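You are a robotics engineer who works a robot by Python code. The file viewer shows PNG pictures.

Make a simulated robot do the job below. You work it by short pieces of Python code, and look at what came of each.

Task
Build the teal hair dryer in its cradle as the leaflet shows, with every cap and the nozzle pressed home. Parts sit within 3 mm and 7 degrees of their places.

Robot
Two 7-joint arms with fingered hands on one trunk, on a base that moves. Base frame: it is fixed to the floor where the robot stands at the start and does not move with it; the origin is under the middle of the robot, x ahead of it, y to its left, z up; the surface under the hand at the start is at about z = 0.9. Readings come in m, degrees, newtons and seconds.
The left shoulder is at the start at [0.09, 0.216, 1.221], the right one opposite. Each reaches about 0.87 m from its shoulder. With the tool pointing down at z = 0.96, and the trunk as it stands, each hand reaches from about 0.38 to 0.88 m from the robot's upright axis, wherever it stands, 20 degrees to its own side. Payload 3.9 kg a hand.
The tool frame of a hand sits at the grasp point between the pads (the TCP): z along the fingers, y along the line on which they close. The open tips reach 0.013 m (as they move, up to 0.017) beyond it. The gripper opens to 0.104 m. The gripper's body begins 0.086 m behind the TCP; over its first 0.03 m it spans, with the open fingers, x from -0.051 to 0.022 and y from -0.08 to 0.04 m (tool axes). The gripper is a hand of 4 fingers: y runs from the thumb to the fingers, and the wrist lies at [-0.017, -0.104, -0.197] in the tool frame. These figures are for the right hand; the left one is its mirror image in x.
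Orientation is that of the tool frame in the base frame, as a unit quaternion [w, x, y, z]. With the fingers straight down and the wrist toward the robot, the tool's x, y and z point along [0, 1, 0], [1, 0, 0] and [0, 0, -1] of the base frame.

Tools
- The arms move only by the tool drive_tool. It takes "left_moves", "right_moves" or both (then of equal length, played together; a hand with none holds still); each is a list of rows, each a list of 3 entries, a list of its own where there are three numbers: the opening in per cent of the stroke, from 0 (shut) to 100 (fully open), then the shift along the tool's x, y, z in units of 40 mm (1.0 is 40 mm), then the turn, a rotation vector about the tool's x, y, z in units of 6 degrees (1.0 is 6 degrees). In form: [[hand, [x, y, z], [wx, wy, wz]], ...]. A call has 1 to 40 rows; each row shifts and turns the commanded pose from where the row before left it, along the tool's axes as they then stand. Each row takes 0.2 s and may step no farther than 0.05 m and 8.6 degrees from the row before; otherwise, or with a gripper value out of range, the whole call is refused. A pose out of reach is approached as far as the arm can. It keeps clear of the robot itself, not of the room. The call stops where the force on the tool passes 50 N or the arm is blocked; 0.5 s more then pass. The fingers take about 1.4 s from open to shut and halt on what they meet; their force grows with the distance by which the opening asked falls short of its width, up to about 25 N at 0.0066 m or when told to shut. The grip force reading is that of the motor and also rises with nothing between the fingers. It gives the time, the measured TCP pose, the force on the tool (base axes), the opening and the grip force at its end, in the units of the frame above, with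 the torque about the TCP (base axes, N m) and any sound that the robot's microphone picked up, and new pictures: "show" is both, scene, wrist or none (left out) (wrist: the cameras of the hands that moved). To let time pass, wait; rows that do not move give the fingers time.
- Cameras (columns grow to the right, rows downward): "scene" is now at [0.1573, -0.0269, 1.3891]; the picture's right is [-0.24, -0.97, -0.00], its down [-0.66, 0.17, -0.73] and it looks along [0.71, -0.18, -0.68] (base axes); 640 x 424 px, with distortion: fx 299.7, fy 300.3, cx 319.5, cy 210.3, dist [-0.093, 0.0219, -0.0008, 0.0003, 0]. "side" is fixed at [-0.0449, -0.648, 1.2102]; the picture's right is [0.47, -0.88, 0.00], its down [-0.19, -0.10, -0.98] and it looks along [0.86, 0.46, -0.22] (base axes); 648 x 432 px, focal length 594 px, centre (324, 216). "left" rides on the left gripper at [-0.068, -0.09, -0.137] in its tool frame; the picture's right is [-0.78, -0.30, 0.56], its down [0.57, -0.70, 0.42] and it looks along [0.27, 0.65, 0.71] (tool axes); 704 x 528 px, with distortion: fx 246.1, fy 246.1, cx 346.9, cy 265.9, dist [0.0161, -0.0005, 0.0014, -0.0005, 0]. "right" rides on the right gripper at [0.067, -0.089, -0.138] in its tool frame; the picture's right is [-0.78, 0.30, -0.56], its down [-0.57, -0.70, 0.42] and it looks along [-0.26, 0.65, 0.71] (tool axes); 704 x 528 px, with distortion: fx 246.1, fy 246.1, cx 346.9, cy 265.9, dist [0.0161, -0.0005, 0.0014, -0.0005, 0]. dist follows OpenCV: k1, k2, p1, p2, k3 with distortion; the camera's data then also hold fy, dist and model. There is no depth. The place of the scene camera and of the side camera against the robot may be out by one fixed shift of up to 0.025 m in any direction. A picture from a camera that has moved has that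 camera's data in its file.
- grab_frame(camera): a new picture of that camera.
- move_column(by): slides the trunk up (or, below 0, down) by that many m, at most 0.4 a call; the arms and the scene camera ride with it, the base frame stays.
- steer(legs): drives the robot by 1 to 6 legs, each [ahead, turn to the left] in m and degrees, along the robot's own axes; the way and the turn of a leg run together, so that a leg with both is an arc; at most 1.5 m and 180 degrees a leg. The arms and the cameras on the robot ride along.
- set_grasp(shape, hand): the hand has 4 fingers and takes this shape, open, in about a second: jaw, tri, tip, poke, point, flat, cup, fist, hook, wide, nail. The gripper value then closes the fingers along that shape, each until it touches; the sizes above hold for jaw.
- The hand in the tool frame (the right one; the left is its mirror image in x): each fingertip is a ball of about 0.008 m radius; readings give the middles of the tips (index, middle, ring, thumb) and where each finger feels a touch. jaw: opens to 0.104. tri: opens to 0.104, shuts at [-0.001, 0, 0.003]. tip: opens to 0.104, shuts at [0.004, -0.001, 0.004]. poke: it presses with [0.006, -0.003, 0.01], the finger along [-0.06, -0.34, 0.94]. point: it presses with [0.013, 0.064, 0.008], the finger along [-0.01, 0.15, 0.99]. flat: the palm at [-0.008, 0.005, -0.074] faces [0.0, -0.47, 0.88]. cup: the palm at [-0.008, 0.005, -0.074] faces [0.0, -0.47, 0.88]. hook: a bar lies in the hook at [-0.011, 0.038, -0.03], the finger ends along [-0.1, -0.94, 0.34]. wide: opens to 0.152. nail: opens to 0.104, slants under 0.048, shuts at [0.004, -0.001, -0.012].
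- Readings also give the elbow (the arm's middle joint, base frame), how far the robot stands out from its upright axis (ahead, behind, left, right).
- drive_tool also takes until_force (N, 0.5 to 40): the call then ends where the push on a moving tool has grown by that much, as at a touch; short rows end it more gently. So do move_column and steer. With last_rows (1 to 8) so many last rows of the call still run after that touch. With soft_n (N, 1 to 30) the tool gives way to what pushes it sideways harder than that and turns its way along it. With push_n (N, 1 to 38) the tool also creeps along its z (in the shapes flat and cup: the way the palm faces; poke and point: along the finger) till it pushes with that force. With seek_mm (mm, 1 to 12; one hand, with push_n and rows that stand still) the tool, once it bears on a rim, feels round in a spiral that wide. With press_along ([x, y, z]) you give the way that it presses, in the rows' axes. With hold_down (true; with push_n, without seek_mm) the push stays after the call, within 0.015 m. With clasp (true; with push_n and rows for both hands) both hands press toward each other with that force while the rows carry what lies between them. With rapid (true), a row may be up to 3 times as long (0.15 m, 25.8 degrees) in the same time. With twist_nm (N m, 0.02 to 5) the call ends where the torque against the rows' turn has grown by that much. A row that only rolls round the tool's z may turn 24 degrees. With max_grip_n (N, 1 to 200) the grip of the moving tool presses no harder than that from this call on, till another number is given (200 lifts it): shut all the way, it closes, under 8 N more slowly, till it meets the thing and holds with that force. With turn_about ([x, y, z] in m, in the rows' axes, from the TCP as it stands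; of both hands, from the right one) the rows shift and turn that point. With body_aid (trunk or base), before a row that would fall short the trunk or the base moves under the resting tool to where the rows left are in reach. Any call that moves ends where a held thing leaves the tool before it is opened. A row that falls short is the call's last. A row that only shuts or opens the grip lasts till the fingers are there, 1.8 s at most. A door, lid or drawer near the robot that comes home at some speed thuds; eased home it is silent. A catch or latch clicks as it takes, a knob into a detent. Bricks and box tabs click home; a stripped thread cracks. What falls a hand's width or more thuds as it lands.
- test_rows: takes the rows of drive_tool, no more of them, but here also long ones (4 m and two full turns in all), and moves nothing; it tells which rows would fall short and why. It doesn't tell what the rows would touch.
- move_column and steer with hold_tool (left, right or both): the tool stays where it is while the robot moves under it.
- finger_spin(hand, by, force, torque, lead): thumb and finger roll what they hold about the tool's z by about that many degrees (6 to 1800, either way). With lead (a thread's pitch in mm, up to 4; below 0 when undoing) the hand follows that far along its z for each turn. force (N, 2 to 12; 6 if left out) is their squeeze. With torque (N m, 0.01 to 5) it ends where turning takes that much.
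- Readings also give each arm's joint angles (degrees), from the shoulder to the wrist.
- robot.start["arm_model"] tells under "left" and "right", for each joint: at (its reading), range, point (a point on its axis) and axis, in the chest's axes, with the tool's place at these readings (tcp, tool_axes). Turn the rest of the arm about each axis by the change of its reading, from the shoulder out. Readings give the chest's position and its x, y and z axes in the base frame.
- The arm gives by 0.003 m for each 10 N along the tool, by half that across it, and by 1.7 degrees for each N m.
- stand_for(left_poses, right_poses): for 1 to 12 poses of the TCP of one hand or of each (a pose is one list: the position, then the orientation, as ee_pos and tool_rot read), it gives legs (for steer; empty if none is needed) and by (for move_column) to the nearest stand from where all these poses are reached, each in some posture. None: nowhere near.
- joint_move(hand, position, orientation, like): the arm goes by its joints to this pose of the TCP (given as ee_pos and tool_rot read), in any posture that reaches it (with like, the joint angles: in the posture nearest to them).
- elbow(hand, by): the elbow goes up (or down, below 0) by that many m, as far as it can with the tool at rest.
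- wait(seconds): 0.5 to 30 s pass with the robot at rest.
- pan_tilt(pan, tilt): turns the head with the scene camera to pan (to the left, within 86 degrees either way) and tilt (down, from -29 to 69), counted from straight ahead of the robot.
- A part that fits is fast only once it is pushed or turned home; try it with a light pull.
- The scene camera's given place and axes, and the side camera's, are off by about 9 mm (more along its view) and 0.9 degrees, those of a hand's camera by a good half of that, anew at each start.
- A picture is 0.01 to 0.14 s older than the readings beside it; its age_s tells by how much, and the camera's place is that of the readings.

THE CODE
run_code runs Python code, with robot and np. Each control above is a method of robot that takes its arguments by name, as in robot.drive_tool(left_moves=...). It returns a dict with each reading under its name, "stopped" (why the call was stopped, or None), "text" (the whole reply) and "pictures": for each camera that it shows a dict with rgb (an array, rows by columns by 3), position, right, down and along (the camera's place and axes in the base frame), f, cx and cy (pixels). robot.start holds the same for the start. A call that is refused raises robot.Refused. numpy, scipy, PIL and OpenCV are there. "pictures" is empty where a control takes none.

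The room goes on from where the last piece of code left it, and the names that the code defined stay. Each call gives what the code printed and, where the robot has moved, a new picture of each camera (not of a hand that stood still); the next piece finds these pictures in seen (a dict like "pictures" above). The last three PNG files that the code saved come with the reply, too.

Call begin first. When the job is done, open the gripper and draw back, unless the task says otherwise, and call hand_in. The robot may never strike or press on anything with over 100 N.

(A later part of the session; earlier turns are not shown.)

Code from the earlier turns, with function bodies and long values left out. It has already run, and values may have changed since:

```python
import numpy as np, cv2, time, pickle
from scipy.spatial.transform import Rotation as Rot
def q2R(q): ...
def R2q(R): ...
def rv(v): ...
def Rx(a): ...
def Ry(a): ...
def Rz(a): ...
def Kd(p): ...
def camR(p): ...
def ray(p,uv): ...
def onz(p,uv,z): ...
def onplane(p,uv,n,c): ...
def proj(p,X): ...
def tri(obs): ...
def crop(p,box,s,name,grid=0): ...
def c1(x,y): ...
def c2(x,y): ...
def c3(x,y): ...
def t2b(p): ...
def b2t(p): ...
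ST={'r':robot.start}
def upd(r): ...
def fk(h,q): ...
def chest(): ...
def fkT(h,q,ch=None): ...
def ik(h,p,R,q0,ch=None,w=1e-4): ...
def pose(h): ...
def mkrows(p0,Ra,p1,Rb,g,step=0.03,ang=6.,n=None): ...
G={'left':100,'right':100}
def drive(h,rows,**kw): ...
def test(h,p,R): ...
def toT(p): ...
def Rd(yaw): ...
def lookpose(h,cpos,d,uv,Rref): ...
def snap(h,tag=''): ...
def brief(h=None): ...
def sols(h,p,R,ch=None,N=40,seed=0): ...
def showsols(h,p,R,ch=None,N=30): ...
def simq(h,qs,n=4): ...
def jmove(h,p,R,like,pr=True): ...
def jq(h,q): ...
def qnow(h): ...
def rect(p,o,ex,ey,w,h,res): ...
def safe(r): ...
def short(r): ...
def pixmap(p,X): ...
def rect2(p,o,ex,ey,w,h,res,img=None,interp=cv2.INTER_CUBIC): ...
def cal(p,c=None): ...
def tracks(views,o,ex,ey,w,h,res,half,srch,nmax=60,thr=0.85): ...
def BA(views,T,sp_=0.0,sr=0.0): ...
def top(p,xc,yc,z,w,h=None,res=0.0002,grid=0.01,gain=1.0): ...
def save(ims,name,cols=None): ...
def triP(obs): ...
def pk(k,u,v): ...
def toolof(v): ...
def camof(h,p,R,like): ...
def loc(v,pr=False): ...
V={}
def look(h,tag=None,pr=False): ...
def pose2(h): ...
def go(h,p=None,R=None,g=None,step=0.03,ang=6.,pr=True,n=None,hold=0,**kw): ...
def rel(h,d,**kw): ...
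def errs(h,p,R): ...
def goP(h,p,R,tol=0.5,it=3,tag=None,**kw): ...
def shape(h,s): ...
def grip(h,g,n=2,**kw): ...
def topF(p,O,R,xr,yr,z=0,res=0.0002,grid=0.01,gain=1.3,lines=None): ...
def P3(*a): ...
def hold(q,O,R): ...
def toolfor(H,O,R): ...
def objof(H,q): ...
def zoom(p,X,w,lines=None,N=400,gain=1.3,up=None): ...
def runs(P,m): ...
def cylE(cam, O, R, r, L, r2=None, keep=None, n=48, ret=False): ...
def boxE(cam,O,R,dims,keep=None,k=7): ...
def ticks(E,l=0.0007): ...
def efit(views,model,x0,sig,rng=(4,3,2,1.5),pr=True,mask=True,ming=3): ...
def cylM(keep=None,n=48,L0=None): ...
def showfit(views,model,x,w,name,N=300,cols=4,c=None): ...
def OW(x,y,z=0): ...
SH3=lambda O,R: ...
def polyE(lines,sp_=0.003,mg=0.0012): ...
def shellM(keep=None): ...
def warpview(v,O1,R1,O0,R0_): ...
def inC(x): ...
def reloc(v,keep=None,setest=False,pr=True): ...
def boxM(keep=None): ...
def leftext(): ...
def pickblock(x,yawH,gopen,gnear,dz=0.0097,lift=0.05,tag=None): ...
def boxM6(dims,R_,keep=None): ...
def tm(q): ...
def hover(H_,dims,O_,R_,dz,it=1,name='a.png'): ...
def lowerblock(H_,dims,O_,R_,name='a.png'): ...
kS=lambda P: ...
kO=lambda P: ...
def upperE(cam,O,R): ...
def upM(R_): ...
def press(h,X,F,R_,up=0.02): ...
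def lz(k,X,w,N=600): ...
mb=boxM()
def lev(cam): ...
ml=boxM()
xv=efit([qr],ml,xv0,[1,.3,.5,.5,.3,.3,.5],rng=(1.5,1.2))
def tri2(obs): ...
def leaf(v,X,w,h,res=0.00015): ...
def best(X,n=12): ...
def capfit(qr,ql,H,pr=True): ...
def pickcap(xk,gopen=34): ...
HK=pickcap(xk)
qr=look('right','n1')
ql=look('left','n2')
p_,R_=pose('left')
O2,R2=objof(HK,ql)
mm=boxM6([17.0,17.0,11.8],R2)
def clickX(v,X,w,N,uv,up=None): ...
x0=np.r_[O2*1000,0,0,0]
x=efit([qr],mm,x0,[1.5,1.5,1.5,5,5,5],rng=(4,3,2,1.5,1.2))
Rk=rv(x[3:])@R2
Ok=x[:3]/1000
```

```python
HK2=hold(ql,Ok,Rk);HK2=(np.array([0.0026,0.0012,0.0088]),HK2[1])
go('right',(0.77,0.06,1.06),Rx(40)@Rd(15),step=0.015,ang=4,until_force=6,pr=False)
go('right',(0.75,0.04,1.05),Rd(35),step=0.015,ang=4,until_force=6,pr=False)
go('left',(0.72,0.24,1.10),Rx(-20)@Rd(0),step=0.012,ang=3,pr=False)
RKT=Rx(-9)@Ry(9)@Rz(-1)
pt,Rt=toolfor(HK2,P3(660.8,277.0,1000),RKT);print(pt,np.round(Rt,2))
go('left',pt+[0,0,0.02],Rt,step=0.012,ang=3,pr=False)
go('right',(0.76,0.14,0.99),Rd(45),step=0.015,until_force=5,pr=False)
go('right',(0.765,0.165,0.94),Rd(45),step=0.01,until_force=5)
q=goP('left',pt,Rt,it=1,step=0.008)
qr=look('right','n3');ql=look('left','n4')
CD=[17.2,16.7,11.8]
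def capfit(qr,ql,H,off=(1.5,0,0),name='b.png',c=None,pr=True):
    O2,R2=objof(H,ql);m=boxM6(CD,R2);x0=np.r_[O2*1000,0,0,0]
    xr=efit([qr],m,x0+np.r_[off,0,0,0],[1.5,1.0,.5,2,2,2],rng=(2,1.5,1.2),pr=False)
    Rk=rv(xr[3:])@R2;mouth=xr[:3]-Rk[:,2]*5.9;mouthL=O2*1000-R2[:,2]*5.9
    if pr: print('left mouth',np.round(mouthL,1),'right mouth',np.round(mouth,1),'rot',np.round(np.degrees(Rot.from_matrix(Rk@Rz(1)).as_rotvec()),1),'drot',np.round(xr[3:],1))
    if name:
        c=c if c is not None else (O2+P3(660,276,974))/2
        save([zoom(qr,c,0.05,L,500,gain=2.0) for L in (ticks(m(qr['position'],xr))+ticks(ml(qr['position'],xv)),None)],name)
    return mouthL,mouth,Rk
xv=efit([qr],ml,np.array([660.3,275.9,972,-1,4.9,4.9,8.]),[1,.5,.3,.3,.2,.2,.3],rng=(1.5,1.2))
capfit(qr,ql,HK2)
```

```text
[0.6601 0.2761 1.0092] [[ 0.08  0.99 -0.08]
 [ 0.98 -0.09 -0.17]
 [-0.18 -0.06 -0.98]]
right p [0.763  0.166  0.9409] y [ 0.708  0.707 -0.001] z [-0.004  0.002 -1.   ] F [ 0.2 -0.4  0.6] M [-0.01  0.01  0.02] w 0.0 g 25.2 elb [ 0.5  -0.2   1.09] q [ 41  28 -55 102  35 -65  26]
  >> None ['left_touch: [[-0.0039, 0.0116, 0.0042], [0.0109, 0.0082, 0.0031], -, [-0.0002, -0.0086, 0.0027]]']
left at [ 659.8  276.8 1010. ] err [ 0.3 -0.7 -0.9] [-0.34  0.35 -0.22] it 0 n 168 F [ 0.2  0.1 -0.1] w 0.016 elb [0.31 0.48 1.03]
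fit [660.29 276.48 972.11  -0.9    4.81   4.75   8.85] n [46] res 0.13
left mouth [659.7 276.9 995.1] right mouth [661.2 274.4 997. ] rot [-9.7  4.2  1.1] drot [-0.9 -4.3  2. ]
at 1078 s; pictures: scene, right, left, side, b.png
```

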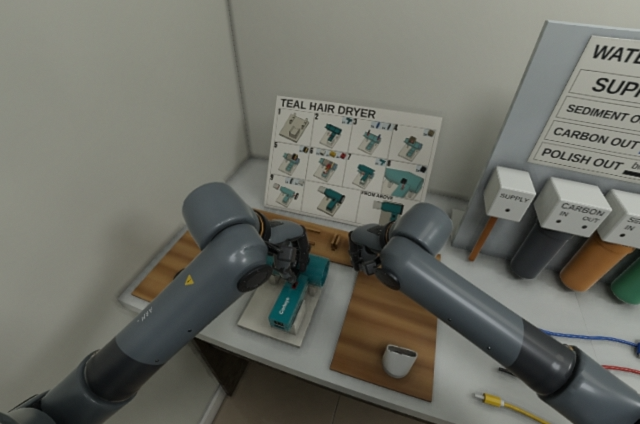

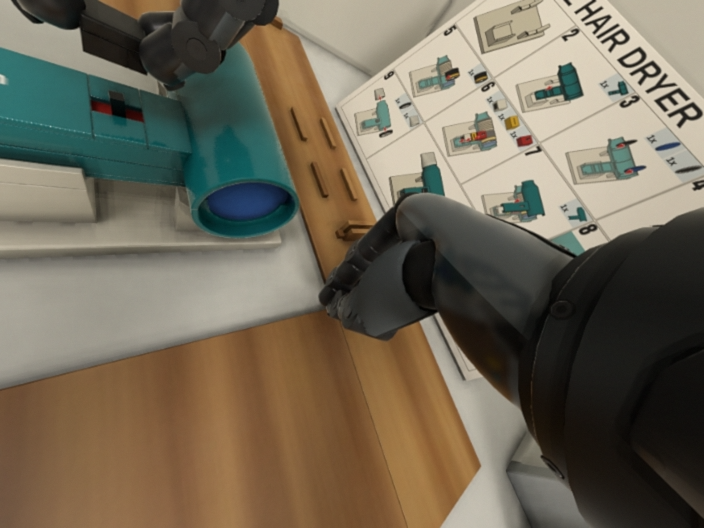

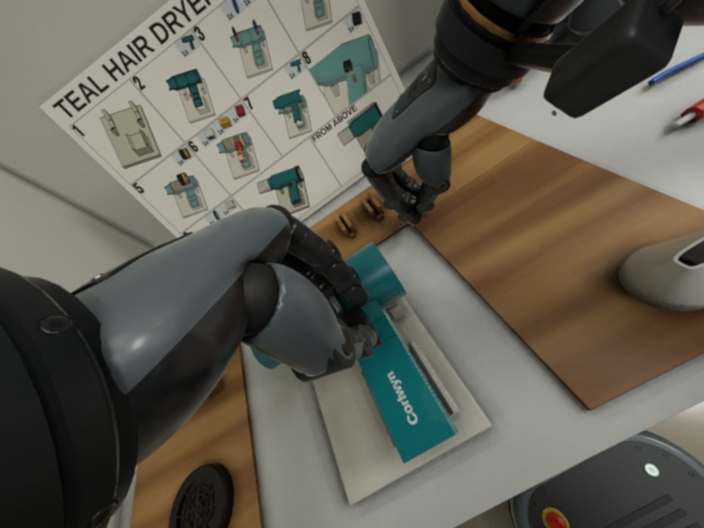

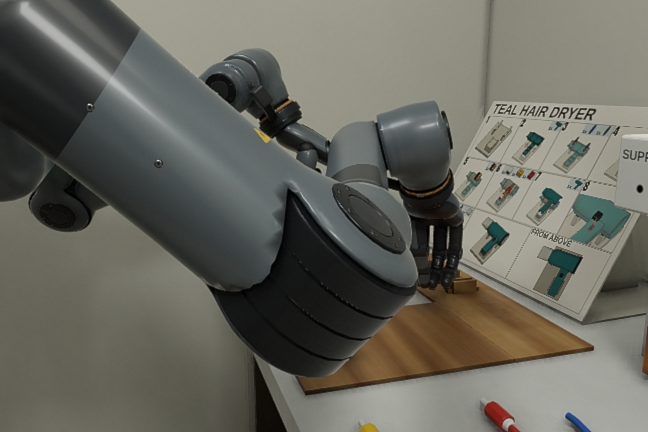

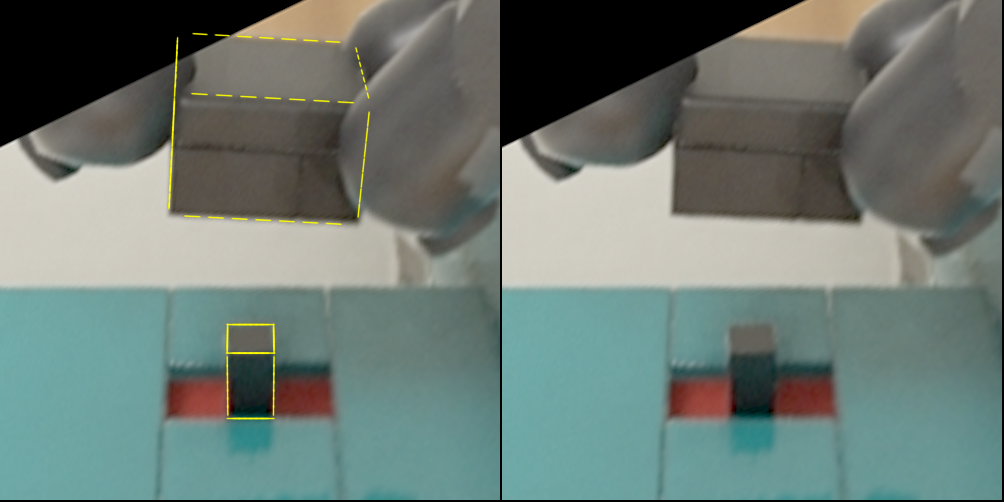

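```python
mL_,mR_,Rk=capfit(qr,ql,HK2,name=None)
O2,R2=objof(HK2,ql);HK3=hold(ql,O2,Rk)
pt,Rt=toolfor(HK3,P3(626,276.8,990),Rz(-1));print(pt,np.round(Rt,2))
go('right',(0.745,0.168,0.95),Rd(55),step=0.01,until_force=5,pr=False)
q=goP('left',pt,Rt,it=1,step=0.008,ang=3)
r=rel('left',P3(0,0,-18),step=0.0015,until_force=2.5)
qr=look('right','n5');ql=look('left','n6')
capfit(qr,ql,HK3,c=P3(626,276,976))
```

```text
left mouth [659.7 276.9 995.1] right mouth [661.2 274.4 997. ] rot [-9.7  4.2  1.1] drot [-0.9 -4.3  2. ]
[0.6245 0.2743 0.9988] [[ 0.11  0.99  0.  ]
 [ 0.99 -0.11  0.  ]
 [ 0.    0.   -1.  ]]
left at [624.3 273.4 997.8] err [0.2 1.  1. ] [ 0.45 -0.26 -0.03] it 0 n 170 F [ 0.3 -0.9 -1.4] w 0.016 elb [0.26 0.39 0.99]
left p [0.6252 0.2729 0.9835] y [ 0.995 -0.103 -0.009] z [-0.009 -0.    -1.   ] F [-0.5  0.1  0.6] M [ 0.01 -0.01 -0.03] w 0.016 g 6.8 elb [0.25 0.39 0.99] q [-10  16 -25 142  -2 -92  21]
  >> stopped in row 13 (left hand): the force on the tool changed by as much as was asked; the commanded pose now lies on the row's line, as far along as the tool got ['left_touch: [[-0.0039, 0.0104, 0.004], [0.0116, 0.0101, 0.002], -, [0.002, -0.0069, 0.0021]]', "stopped in row 13 (left hand): the force on the tool changed by as much as was asked; the commanded pose now lies on the row's line, as far along as the tool got"]
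left mouth [626.3 275.5 968.3] right mouth [627.8 277.4 968.4] rot [3.3 0.3 0.6] drot [ 3.4 -0.   0.6]
at 1084 s; pictures: scene, right, left, side, b.png
```

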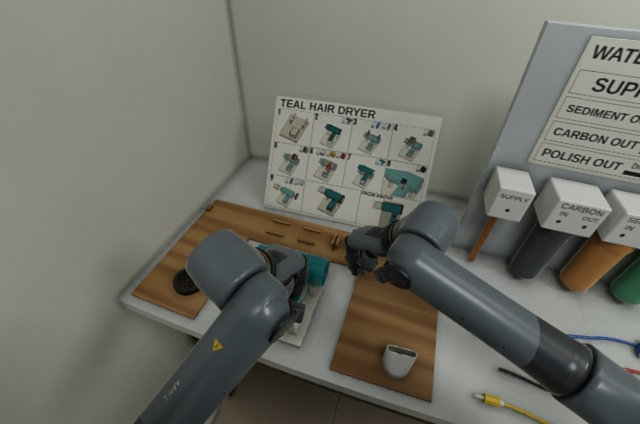

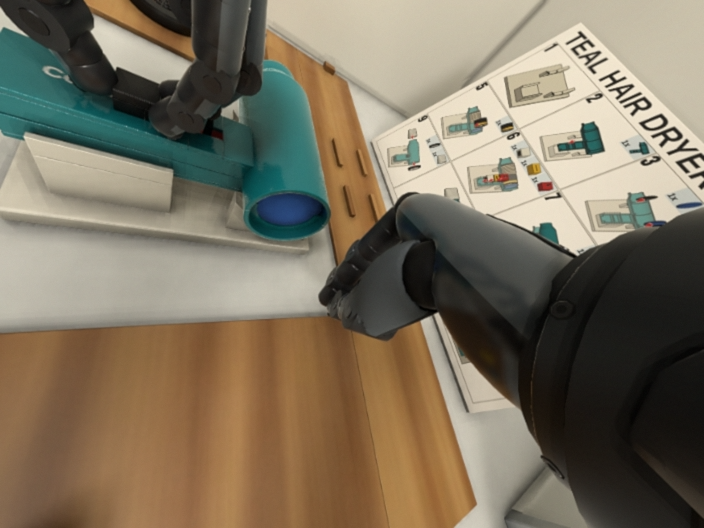

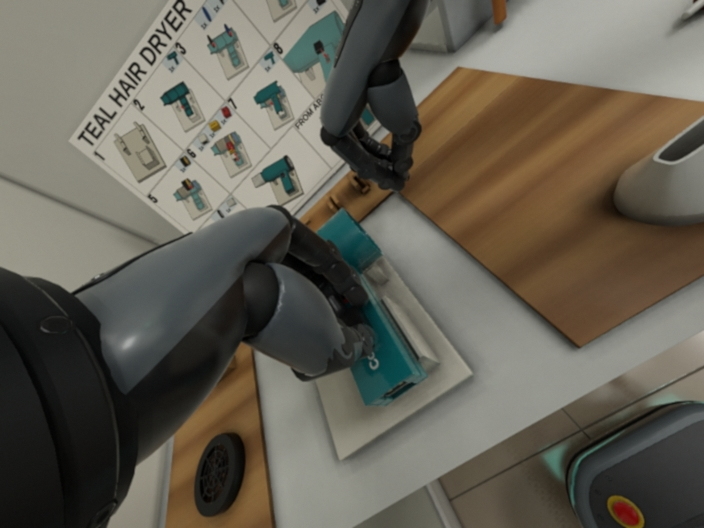

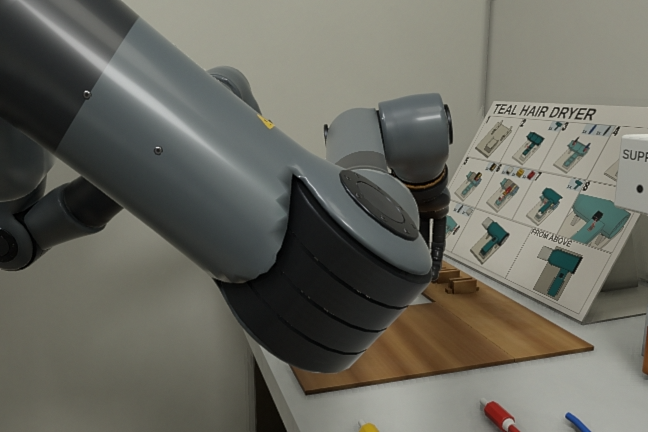

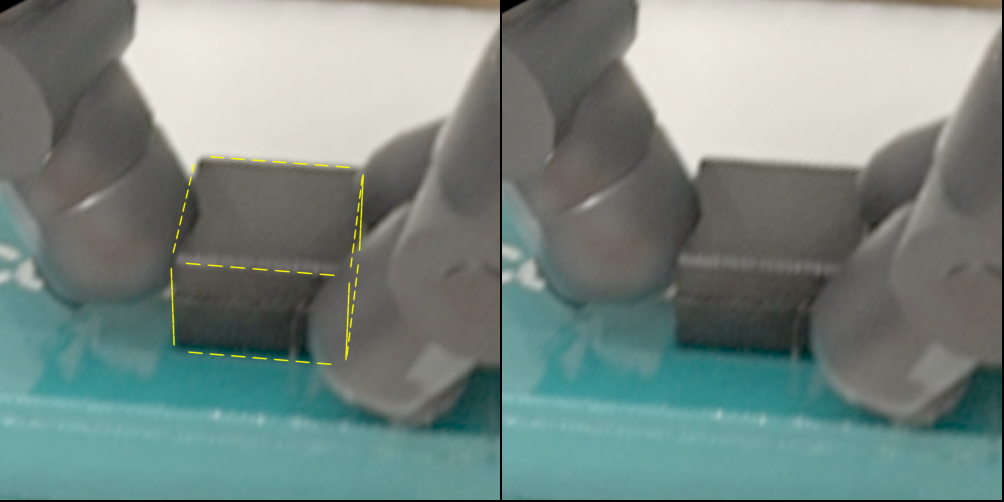

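```python
G['left']=32;drive('left',[[g,[0,0,0],[0,0,0]] for g in [15,17,19,22,25,28,32,32]])
rel('left',P3(0,0,20),step=0.005,pr=False)
go('left',P3(655,278,1040),Rd(0),step=0.01,pr=False)
qr=look('right','n7');ql=look('left','n8')
shape('left','tip')
for g in (40,25,16,10):
    grip('left',g);print(g,ST['r']['left_fingertips'],ST['r']['left_width'])
x0=np.array([627,276.5,974.8,-1,17.3,16.7,11.8])
xk=efit([qr,tm(ql)],mb,x0,[2,2,.3,4,.3,.3,.2],rng=(3,2,1.5,1.2))
showfit([qr,ql],mb,xk,0.05,'a.png',N=500,cols=2)
```

```text
left p [0.6571 0.2783 1.0406] y [ 1.    -0.006  0.004] z [ 0.004  0.    -1.   ] F [-1.  -1.2 -0.7] M [ 0.01 -0.01 -0.02] w 0.0424 g 0.0 elb [0.32 0.38 0.99] q [   3   14  -22  141   -2 -104   25]
  tips [[-9, 27, 4], [11, -4, -46], [30, -8, -54], [0, -30, 4]]
40 [[-0.0092, 0.0266, 0.0044], [0.0109, -0.0036, -0.046], [0.03, -0.0075, -0.0539], [-0.0004, -0.0298, 0.0036]] 0.0424
left p [0.6571 0.2783 1.0406] y [ 1.    -0.006  0.004] z [ 0.004  0.    -1.   ] F [-0.9 -0.2  0.7] M [-0.03  0.02  0.04] w 0.0275 g 0.2 elb [0.32 0.38 0.99] q [   3   14  -22  141   -2 -104   25]
  tips [[-9, 20, 4], [11, -2, -46], [30, -8, -54], [1, -22, 2]]
25 [[-0.009, 0.0197, 0.0043], [0.0109, -0.0025, -0.0456], [0.03, -0.0075, -0.0539], [0.0007, -0.0221, 0.0025]] 0.0275
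left p [0.6571 0.2783 1.0406] y [ 1.    -0.006  0.004] z [ 0.004  0.    -1.   ] F [0.7 0.9 0.7] M [ 0.01 -0.03 -0.01] w 0.0153 g 0.1 elb [0.32 0.38 0.99] q [   3   14  -22  141   -2 -104   25]
  tips [[-9, 11, 3], [12, -4, -47], [29, -7, -55], [1, -13, 2]]
16 [[-0.0086, 0.011, 0.003], [0.0116, -0.0044, -0.047], [0.0291, -0.0073, -0.0549], [0.0009, -0.0132, 0.0022]] 0.0153
left p [0.6571 0.2783 1.0406] y [ 1.    -0.006  0.004] z [ 0.004  0.    -1.   ] F [-0.1 -0.1 -0.4] M [-0.02 -0.02  0.01] w 0.0075 g 0.1 elb [0.32 0.38 0.99] q [   3   14  -22  141   -2 -104   25]
  tips [[-8, 12, 5], [11, -2, -47], [30, -7, -54], [0, -14, 3]]
10 [[-0.008, 0.0115, 0.0047], [0.011, -0.0022, -0.0467], [0.0304, -0.0072, -0.0538], [-0.0001, -0.014, 0.0029]] 0.0075
fit [627.49 276.59 974.76   1.34  17.46  17.78  11.02] n [63, 46] res 0.38
at 1095 s; pictures: scene, left, side, a.png
```

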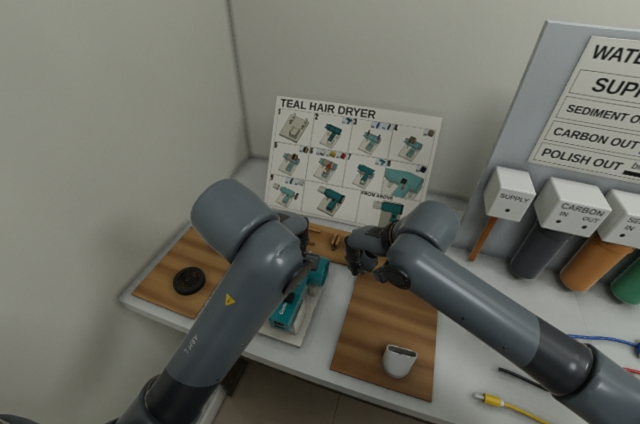

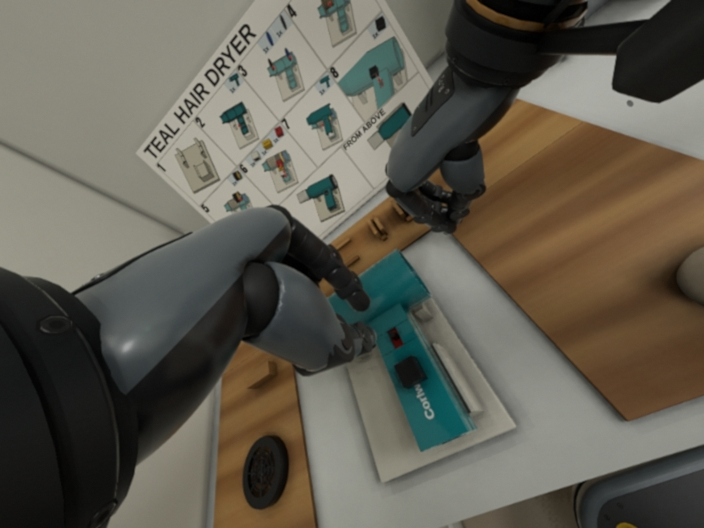

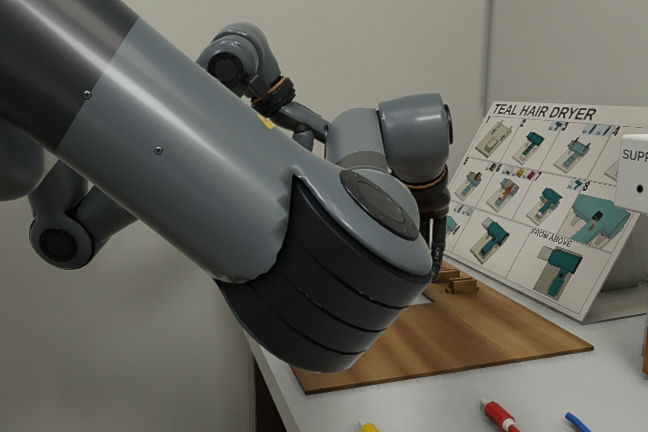

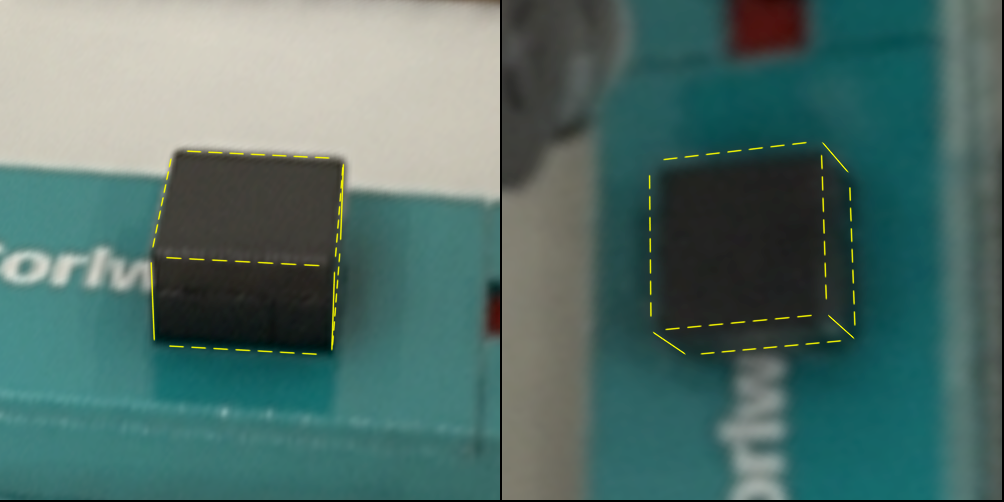

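```python
go('right',(0.75,0.15,0.95),Rd(52),step=0.01,until_force=5,pr=False)
grip('left',32)
xk=np.array([626.5,276.5,974.8,1.0,17.2,16.7,11.8])
R_=Rd(17);off=-R_[:,0]*(-0.0042)-R_[:,1]*(-0.0010)
q=goP('left',np.r_[xk[:2]/1000,1.008]+off,R_,it=1,step=0.01)
x=efit([tm(q)],mb,xk,[1.5,1.5,.1,2,.1,.1,.1],rng=(2,1.5,1.2));q0=q;xa=x
go('left',np.r_[x[:2]/1000,0.987]+off,R_,step=0.004,until_force=3,pr=False)
for k in range(4):
    q=look('left');x=efit([tm(q)],mb,xa,[1,1,.1,1,.1,.1,.1],rng=(1.5,1.2),pr=False)
    d=np.r_[x[:2]/1000,0]+off-q['tp'];d[2]=0;print(np.round(x[:4],1),np.round(d*1000,1),round(q['tp'][2]*1000,1))
    if k==0:
        d[2]=0.980-q['tp'][2];rel('left',d,step=0.0015,until_force=2.5,pr=False);continue
    if np.abs(d).max()<0.0007: break
    rel('left',d,step=0.002,pr=False)
qr=look('right')
save([zoom(q0,x[:3]/1000,0.06,ticks(mb(q0['position'],xa)),450,gain=1.8),zoom(q,x[:3]/1000,0.06,ticks(mb(q['position'],x)),450,gain=1.8),zoom(qr,x[:3]/1000,0.06,None,450,gain=1.8)],'b.png')
```

```text
left p [0.657  0.2783 1.0406] y [ 1.    -0.006  0.004] z [ 0.004  0.    -1.   ] F [-0.1  0.1 -0.1] M [-0.01  0.01  0.03] w 0.0296 g 0.0 elb [0.32 0.38 0.99] q [   3   14  -22  141   -2 -104   25]
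  tips [[-10, 24, 4], [11, -2, -47], [30, -7, -54], [0, -25, 3]]
left at [ 624.8  280.4 1006.9] err [1.4 0.4 1.1] [ 0.24 -0.01  0.11] it 0 n 138 F [0.2 0.1 0.3] w 0.0297 elb [0.27 0.37 0.99]
fit [626.3  276.69 974.81   1.1   17.23  17.09  11.81] n [35] res 0.1
[626.2 276.7 974.8   0.7] [-0.2 -0.8  0. ] 986.9
left p [0.6258 0.2805 0.9846] y [ 0.955  0.297 -0.005] z [-0.007  0.006 -1.   ] F [-1.6 -0.1  0.2] M [ 0.01 -0.    0.01] w 0.0333 g 0.0 elb [0.26 0.38 0.99] q [ -8  13 -32 138 -20 -99  41]
  >> stopped in row 5 (left hand): the force on the tool changed by as much as was asked; the commanded pose now lies on the row's line, as far along as the tool got ['left_touch: [[-0.0144, 0.0299, 0.0076], -, -, -]', "stopped in row 5 (left hand): the force on the tool changed by as much as was asked; the commanded pose now lies on the row's line, as far along as the tool got"]
[626.5 276.6 974.8   1. ] [0.4 0.3 0. ] 984.2
at 1102 s; pictures: scene, right, left, side, b.png
```

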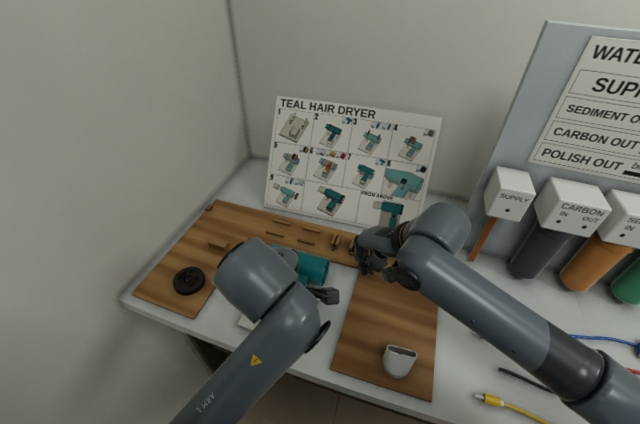

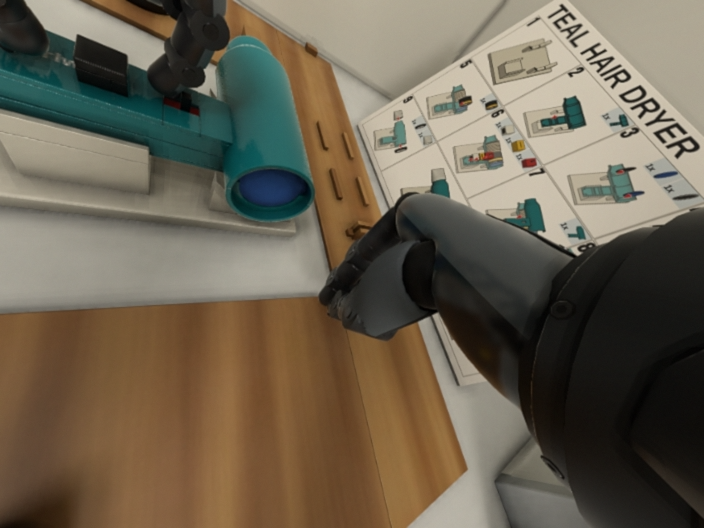

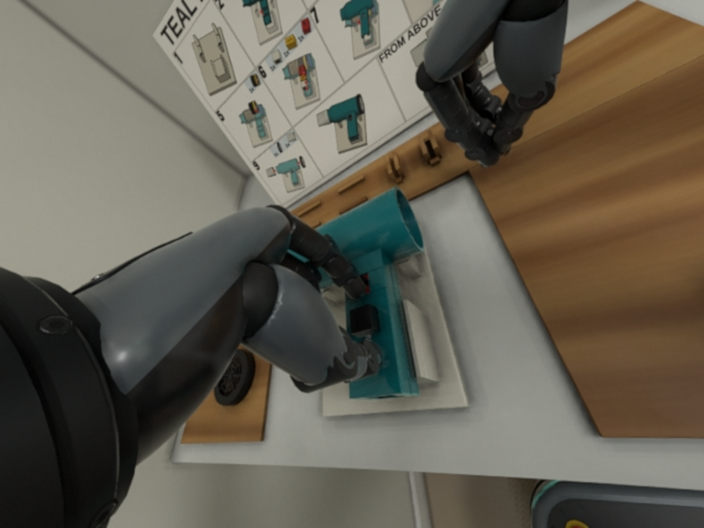

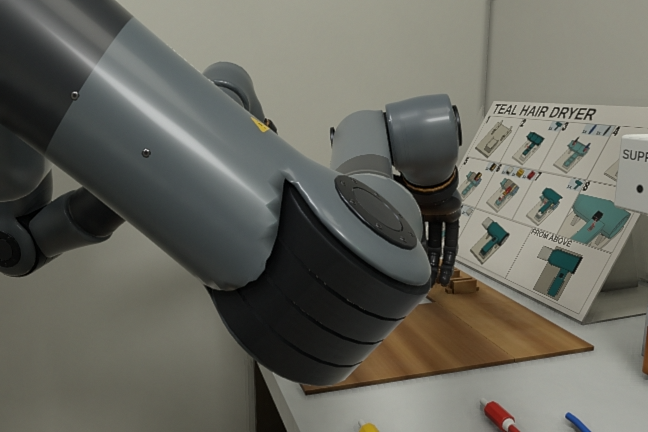

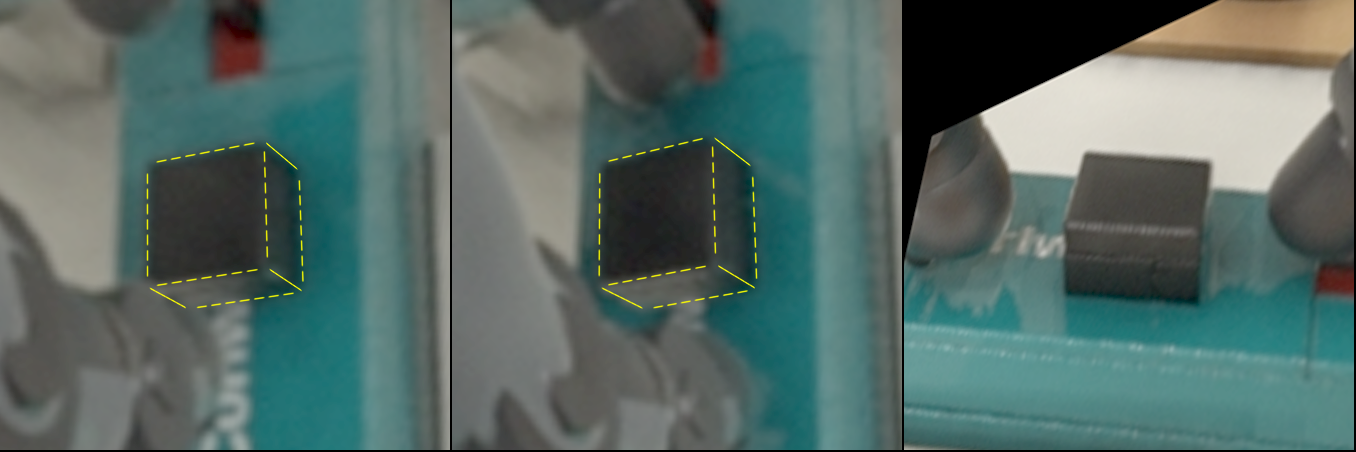

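```python
G['left']=22;drive('left',[[g,[0,0,0],[0,0,0]] for g in (28,25,22,22)]);print(ST['r']['left_fingertips'],ST['r'].get('left_touch'))
r=rel('left',P3(0,0,-4),step=0.001,until_force=2.5)
q=look('left');x=efit([tm(q)],mb,x,[1,1,.1,1,.1,.1,.1],rng=(1.5,1.2));d=np.r_[x[:2]/1000,0]+off-q['tp'];print(np.round(d*1000,1),q['tp'])
if np.abs(d[:2]).max()>0.0009:
    rel('left',np.r_[d[:2],0.0003],step=0.002,pr=False);q=look('left');print(q['tp'])
grip('left',0,max_grip_n=8)
ql=look('left');qr=look('right')
x5=efit([tm(ql)],mb,x,[1,1,.1,1.5,.1,.1,.1],rng=(1.5,1.2))
HK=hold(ql,x5[:3]/1000,Rz(x5[3]));print('hold',np.round(HK[0]*1000,1))
capfit(qr,ql,HK,c=P3(626,276,976),name='a.png')
rel('left',[0,0,0.015],step=0.003)
ql=look('left');qr=look('right')
capfit(qr,ql,HK,c=P3(626,276,986))
```

```text
[[-0.0077, 0.0189, 0.0043], [0.011, -0.0022, -0.0467], [0.0304, -0.0072, -0.0538], [-0.0006, -0.0211, 0.0034]] None
left p [0.6267 0.2804 0.9829] y [ 0.955  0.297 -0.001] z [-0.003  0.005 -1.   ] F [-0.4  0.2  1. ] M [ 0.01 -0.06  0.  ] w 0.0228 g 0.1 elb [0.26 0.38 0.99] q [ -8  13 -31 138 -20 -98  41]
  >> stopped in row 5 (left hand): the force on the tool changed by as much as was asked; the commanded pose now lies on the row's line, as far along as the tool got ['left_touch: [[-0.0133, 0.0181, 0.0134], -, -, -]', "stopped in row 5 (left hand): the force on the tool changed by as much as was asked; the commanded pose now lies on the row's line, as far along as the tool got"]
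fit [628.33 277.16 974.83  -0.82  17.54  17.13  11.82] n [31] res 0.13
[   1.3    0.8 -983.3] [0.6267 0.2807 0.9833]
[0.6282 0.2824 0.9833]
left p [0.6289 0.2821 0.9835] y [ 0.955  0.297 -0.004] z [-0.005  0.003 -1.   ] F [-0.6  0.9  1.1] M [-0.02 -0.01  0.01] w 0.014 g 8.2 elb [0.26 0.38 0.99] q [ -8  13 -31 138 -20 -98  41]
  >> None ['left_touch: [[-0.0065, 0.0092, 0.0042], -, -, [-0.0008, -0.0089, 0.0032]]']
  tips [[-8, 12, 4], [11, -3, -53], [30, -7, -61], [1, -15, 2]]
fit [629.31 277.84 974.83  -2.6   17.56  17.13  11.81] n [17] res 0.14
hold [-4.6 -0.1  8.5]
left mouth [629.3 277.8 968.9] right mouth [630.9 274.3 971.3] rot [-1.4  0.6 -3. ] drot [-1.4  0.6 -1.4]
left p [0.6277 0.2808 0.9977] y [ 0.955  0.297 -0.001] z [-0.003  0.005 -1.   ] F [ 0.4 -0.1 -0.1] M [ 0.03  0.01 -0.01] w 0.014 g 8.4 elb [0.27 0.37 0.99] q [  -6   12  -31  139  -20 -101   40]
  >> None ['left_touch: [[-0.0057, 0.0088, 0.0047], -, -, [-0.0011, -0.0092, 0.0033]]']
left mouth [628.5 277.6 983.2] right mouth [629.6 276.4 984. ] rot [-0.2  1.2 -1.1] drot [-0.2  1.2  0.5]
at 1109 s; pictures: scene, left, side, a.png, b.png
```

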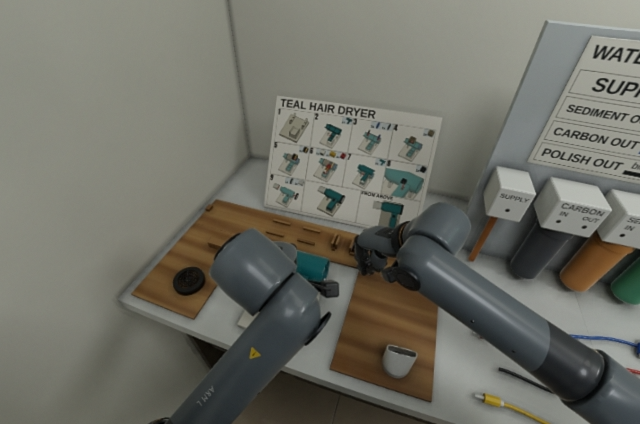

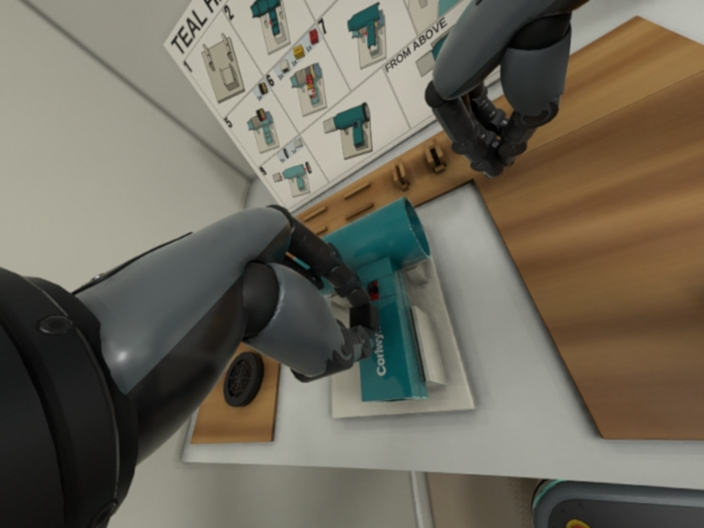

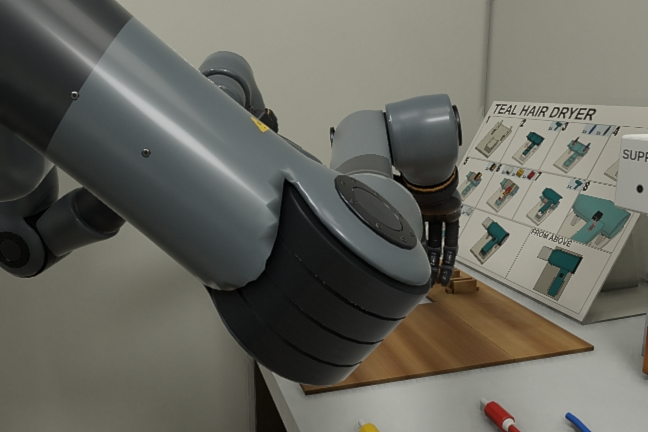

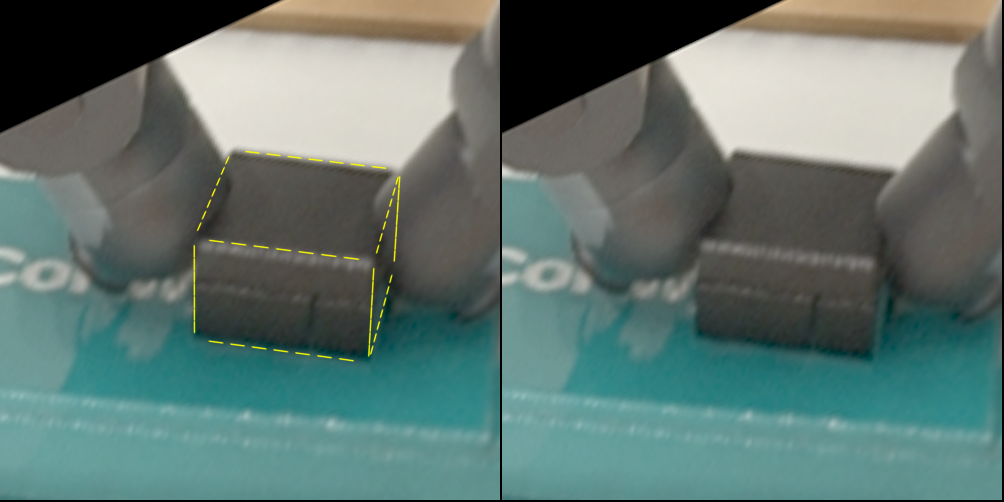

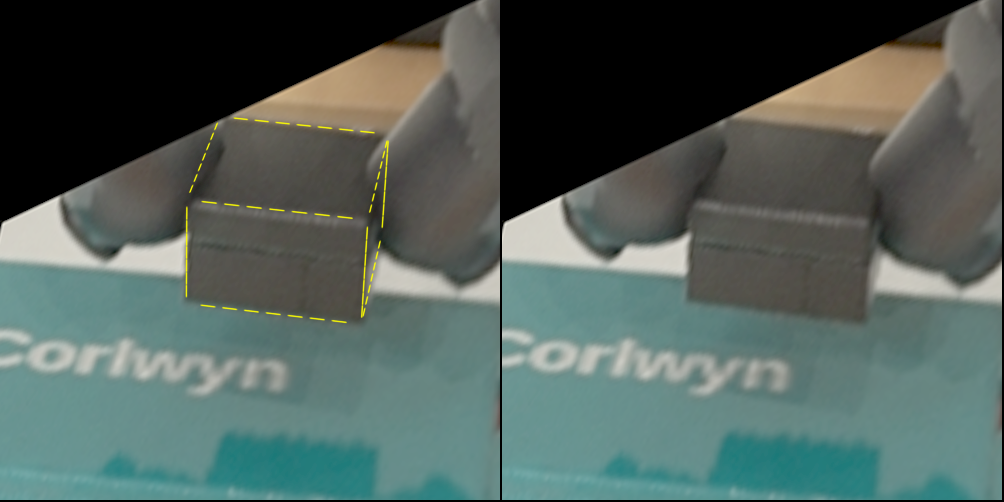

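```python
xvL=efit([tm(V['n8'])],ml,np.array([659.8,276.3,972,-1,4.8,4.8,8.5]),[1,1,.1,.3,.1,.1,.1],rng=(1.5,1.2))
xv=efit([qr],ml,np.array([660.3,276.3,972,-1,4.8,4.8,8.5]),[1,.5,.3,.3,.2,.2,.3],rng=(1.5,1.2))
RKT=Rx(-8)@Ry(8)@Rz(-1)
pt,Rt=toolfor(HK,P3(660.0,277.3,981.5)+RKT[:,2]*0.0059,RKT)
go('left',pt+[0,0,0.006],Rt,step=0.005,ang=2,pr=False,until_force=3)
q=goP('left',pt,Rt,it=1,step=0.003,until_force=3)
qr=look('right','n9');ql=look('left','n10')
mL_,mR_,Rk=capfit(qr,ql,HK,off=(1.2,-0.5,0.4))
O2,R2=objof(HK,ql);m=boxM6(CD,R2);xl=efit([tm(ql)],m,np.r_[O2*1000,0,0,0],[.7,.7,.2,1.5,1.5,1.5],rng=(1.5,1.2))
print(O2*1000)
save([zoom(V['n8'],P3(660,276,974),0.035,ticks(ml(V['n8']['position'],xvL)),450,gain=1.8),zoom(ql,O2,0.05,ticks(m(ql['position'],xl))+ticks(ml(ql['position'],xvL)),450,gain=2),zoom(ql,O2,0.05,None,450,gain=2)],'a.png')
```

```text
fit [659.34 275.92 972.    -1.     4.8    6.11   8.5 ] n [31] res 0.11
fit [659.64 276.42 972.04  -1.     4.81   4.72   8.4 ] n [18] res 0.07
left at [660.3 285.2 995.7] err [ 0.4 -1.6 -0.5] [-0.11  0.13  0.24] it 0 n 96 F [ 0.1 -0.3  0. ] w 0.0125 elb [0.32 0.38 0.99]
left mouth [659.7 278.9 982. ] right mouth [660.9 275.7 983.8] rot [-9.8  8.1 -5.3] drot [-2.2 -0.1 -4.4]
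fit [660.24 279.64 987.78  -0.13   0.41  -0.28] n [20] res 0.16
[660.4646 279.7142 987.7626]
at 1112 s; pictures: scene, left, side, b.png, a.png
```

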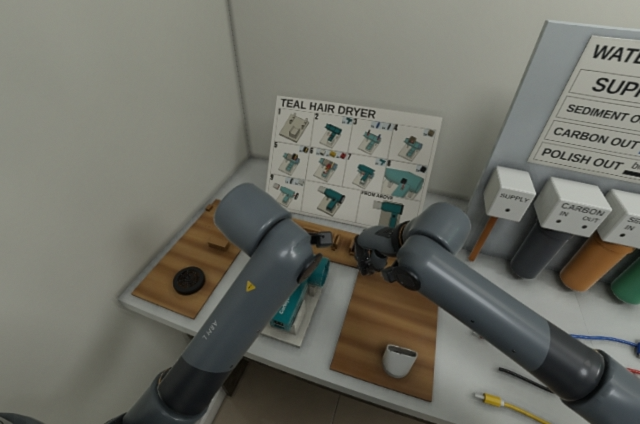

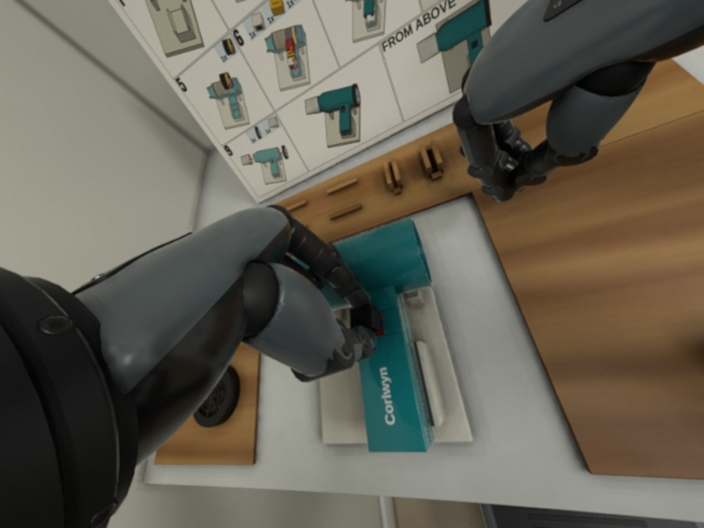

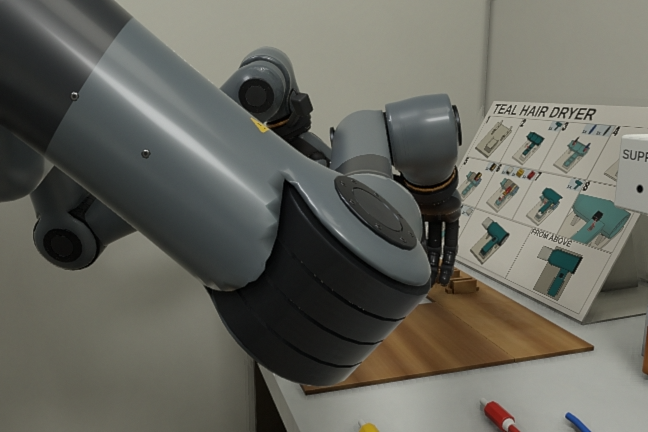

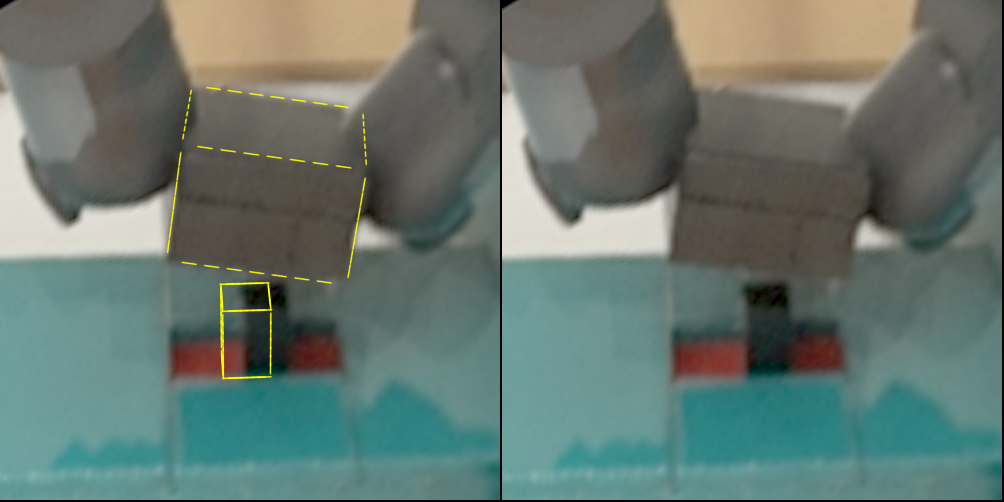

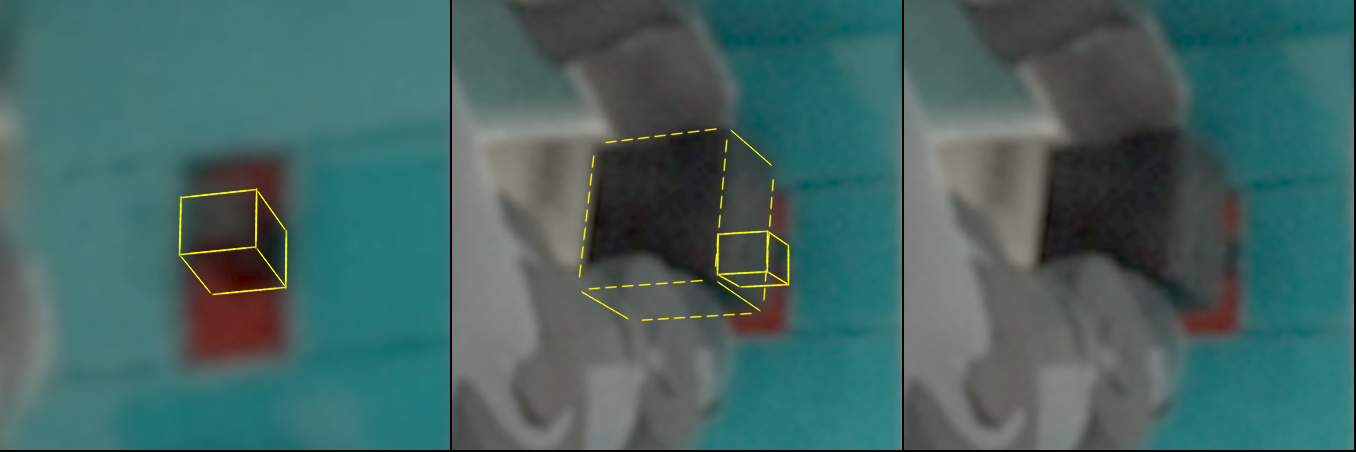

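```python
def raw(h,d,n=1,rot=(0,0,0),hold_=0,**kw):
    p,R=pose(h);s=R.T@np.array(d,float)/n/0.04;w=R.T@np.array(rot,float)/n/6
    return drive(h,[[G[h],list(map(float,s)),list(map(float,w))]]*n+[[G[h],[0,0,0],[0,0,0]]]*hold_,**kw)
xv=efit([qr],ml,np.array([661.6,276.3,972,-1,4.8,4.8,8.5]),[1,.5,.3,.3,.2,.2,.3],rng=(1.5,1.2))
def see(name='b.png'):
    qr=look('right');ql=look('left');O2,R2=objof(HK,ql);m=boxM6(CD,R2)
    x0=np.r_[O2*1000,0,0,0]
    xr=efit([qr],m,x0+[1.2,-0.3,0,0,0,0],[1.5,0.15,.5,2,2,2],rng=(2,1.5,1.2),pr=False)
    Rk=rv(xr[3:])@R2;mouth=xr[:3]-Rk[:,2]*5.9;mouthL=O2*1000-R2[:,2]*5.9
    r=ST['r'];print('L',np.round(mouthL,1),'R',np.round(mouth,1),'rot',np.round(np.degrees(Rot.from_matrix(Rk@Rz(1)).as_rotvec()),1),'kin',np.round(pose('left')[0]*1000,1),'F',np.round(Rz(43.5)@np.array(r['left_contact_force']),1))
    if name: save([zoom(qr,P3(661,276.3,979),0.045,L,500,gain=2.0) for L in (ticks(m(qr['position'],xr))+ticks(ml(qr['position'],xv)),None)],name)
    return mouthL,mouth
see(None)
raw('left',P3(1.6,-1.3,-2),n=2,rot=(0,0,1.5),until_force=2.5);see(None)
raw('left',P3(0,0,-0.5),n=1,until_force=2.5);see(None)
raw('left',P3(0,0,-0.5),n=1,until_force=2.5);see()
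```

```text
fit [661.64 276.47 972.06  -1.01   4.65   4.79   8.43] n [48] res 0.1
L [659.6 278.9 982. ] R [660.8 278.5 982.2] rot [-8.9  8.4 -4. ] kin [659.7 285.  994.8] F [ 0.1 -0.3  0. ]
L [661.1 277.6 979.5] R [662.2 277.3 979.9] rot [-8.4  7.8 -2.8] kin [662.7 284.  994.2] F [-0.2 -0.7  0.2]
L [660.8 277.4 979. ] R [661.5 277.  979.2] rot [-8.5  8.9  3.8] kin [660.5 281.9 992. ] F [-0.2 -0.6 -0.4]
L [660.3 277.3 978. ] R [661.1 277.  977.9] rot [-7.7  9.9  3.5] kin [661.4 283.5 992.5] F [ 0.1 -0.8  0.5]
at 1114 s; pictures: scene, left, side, b.png
```

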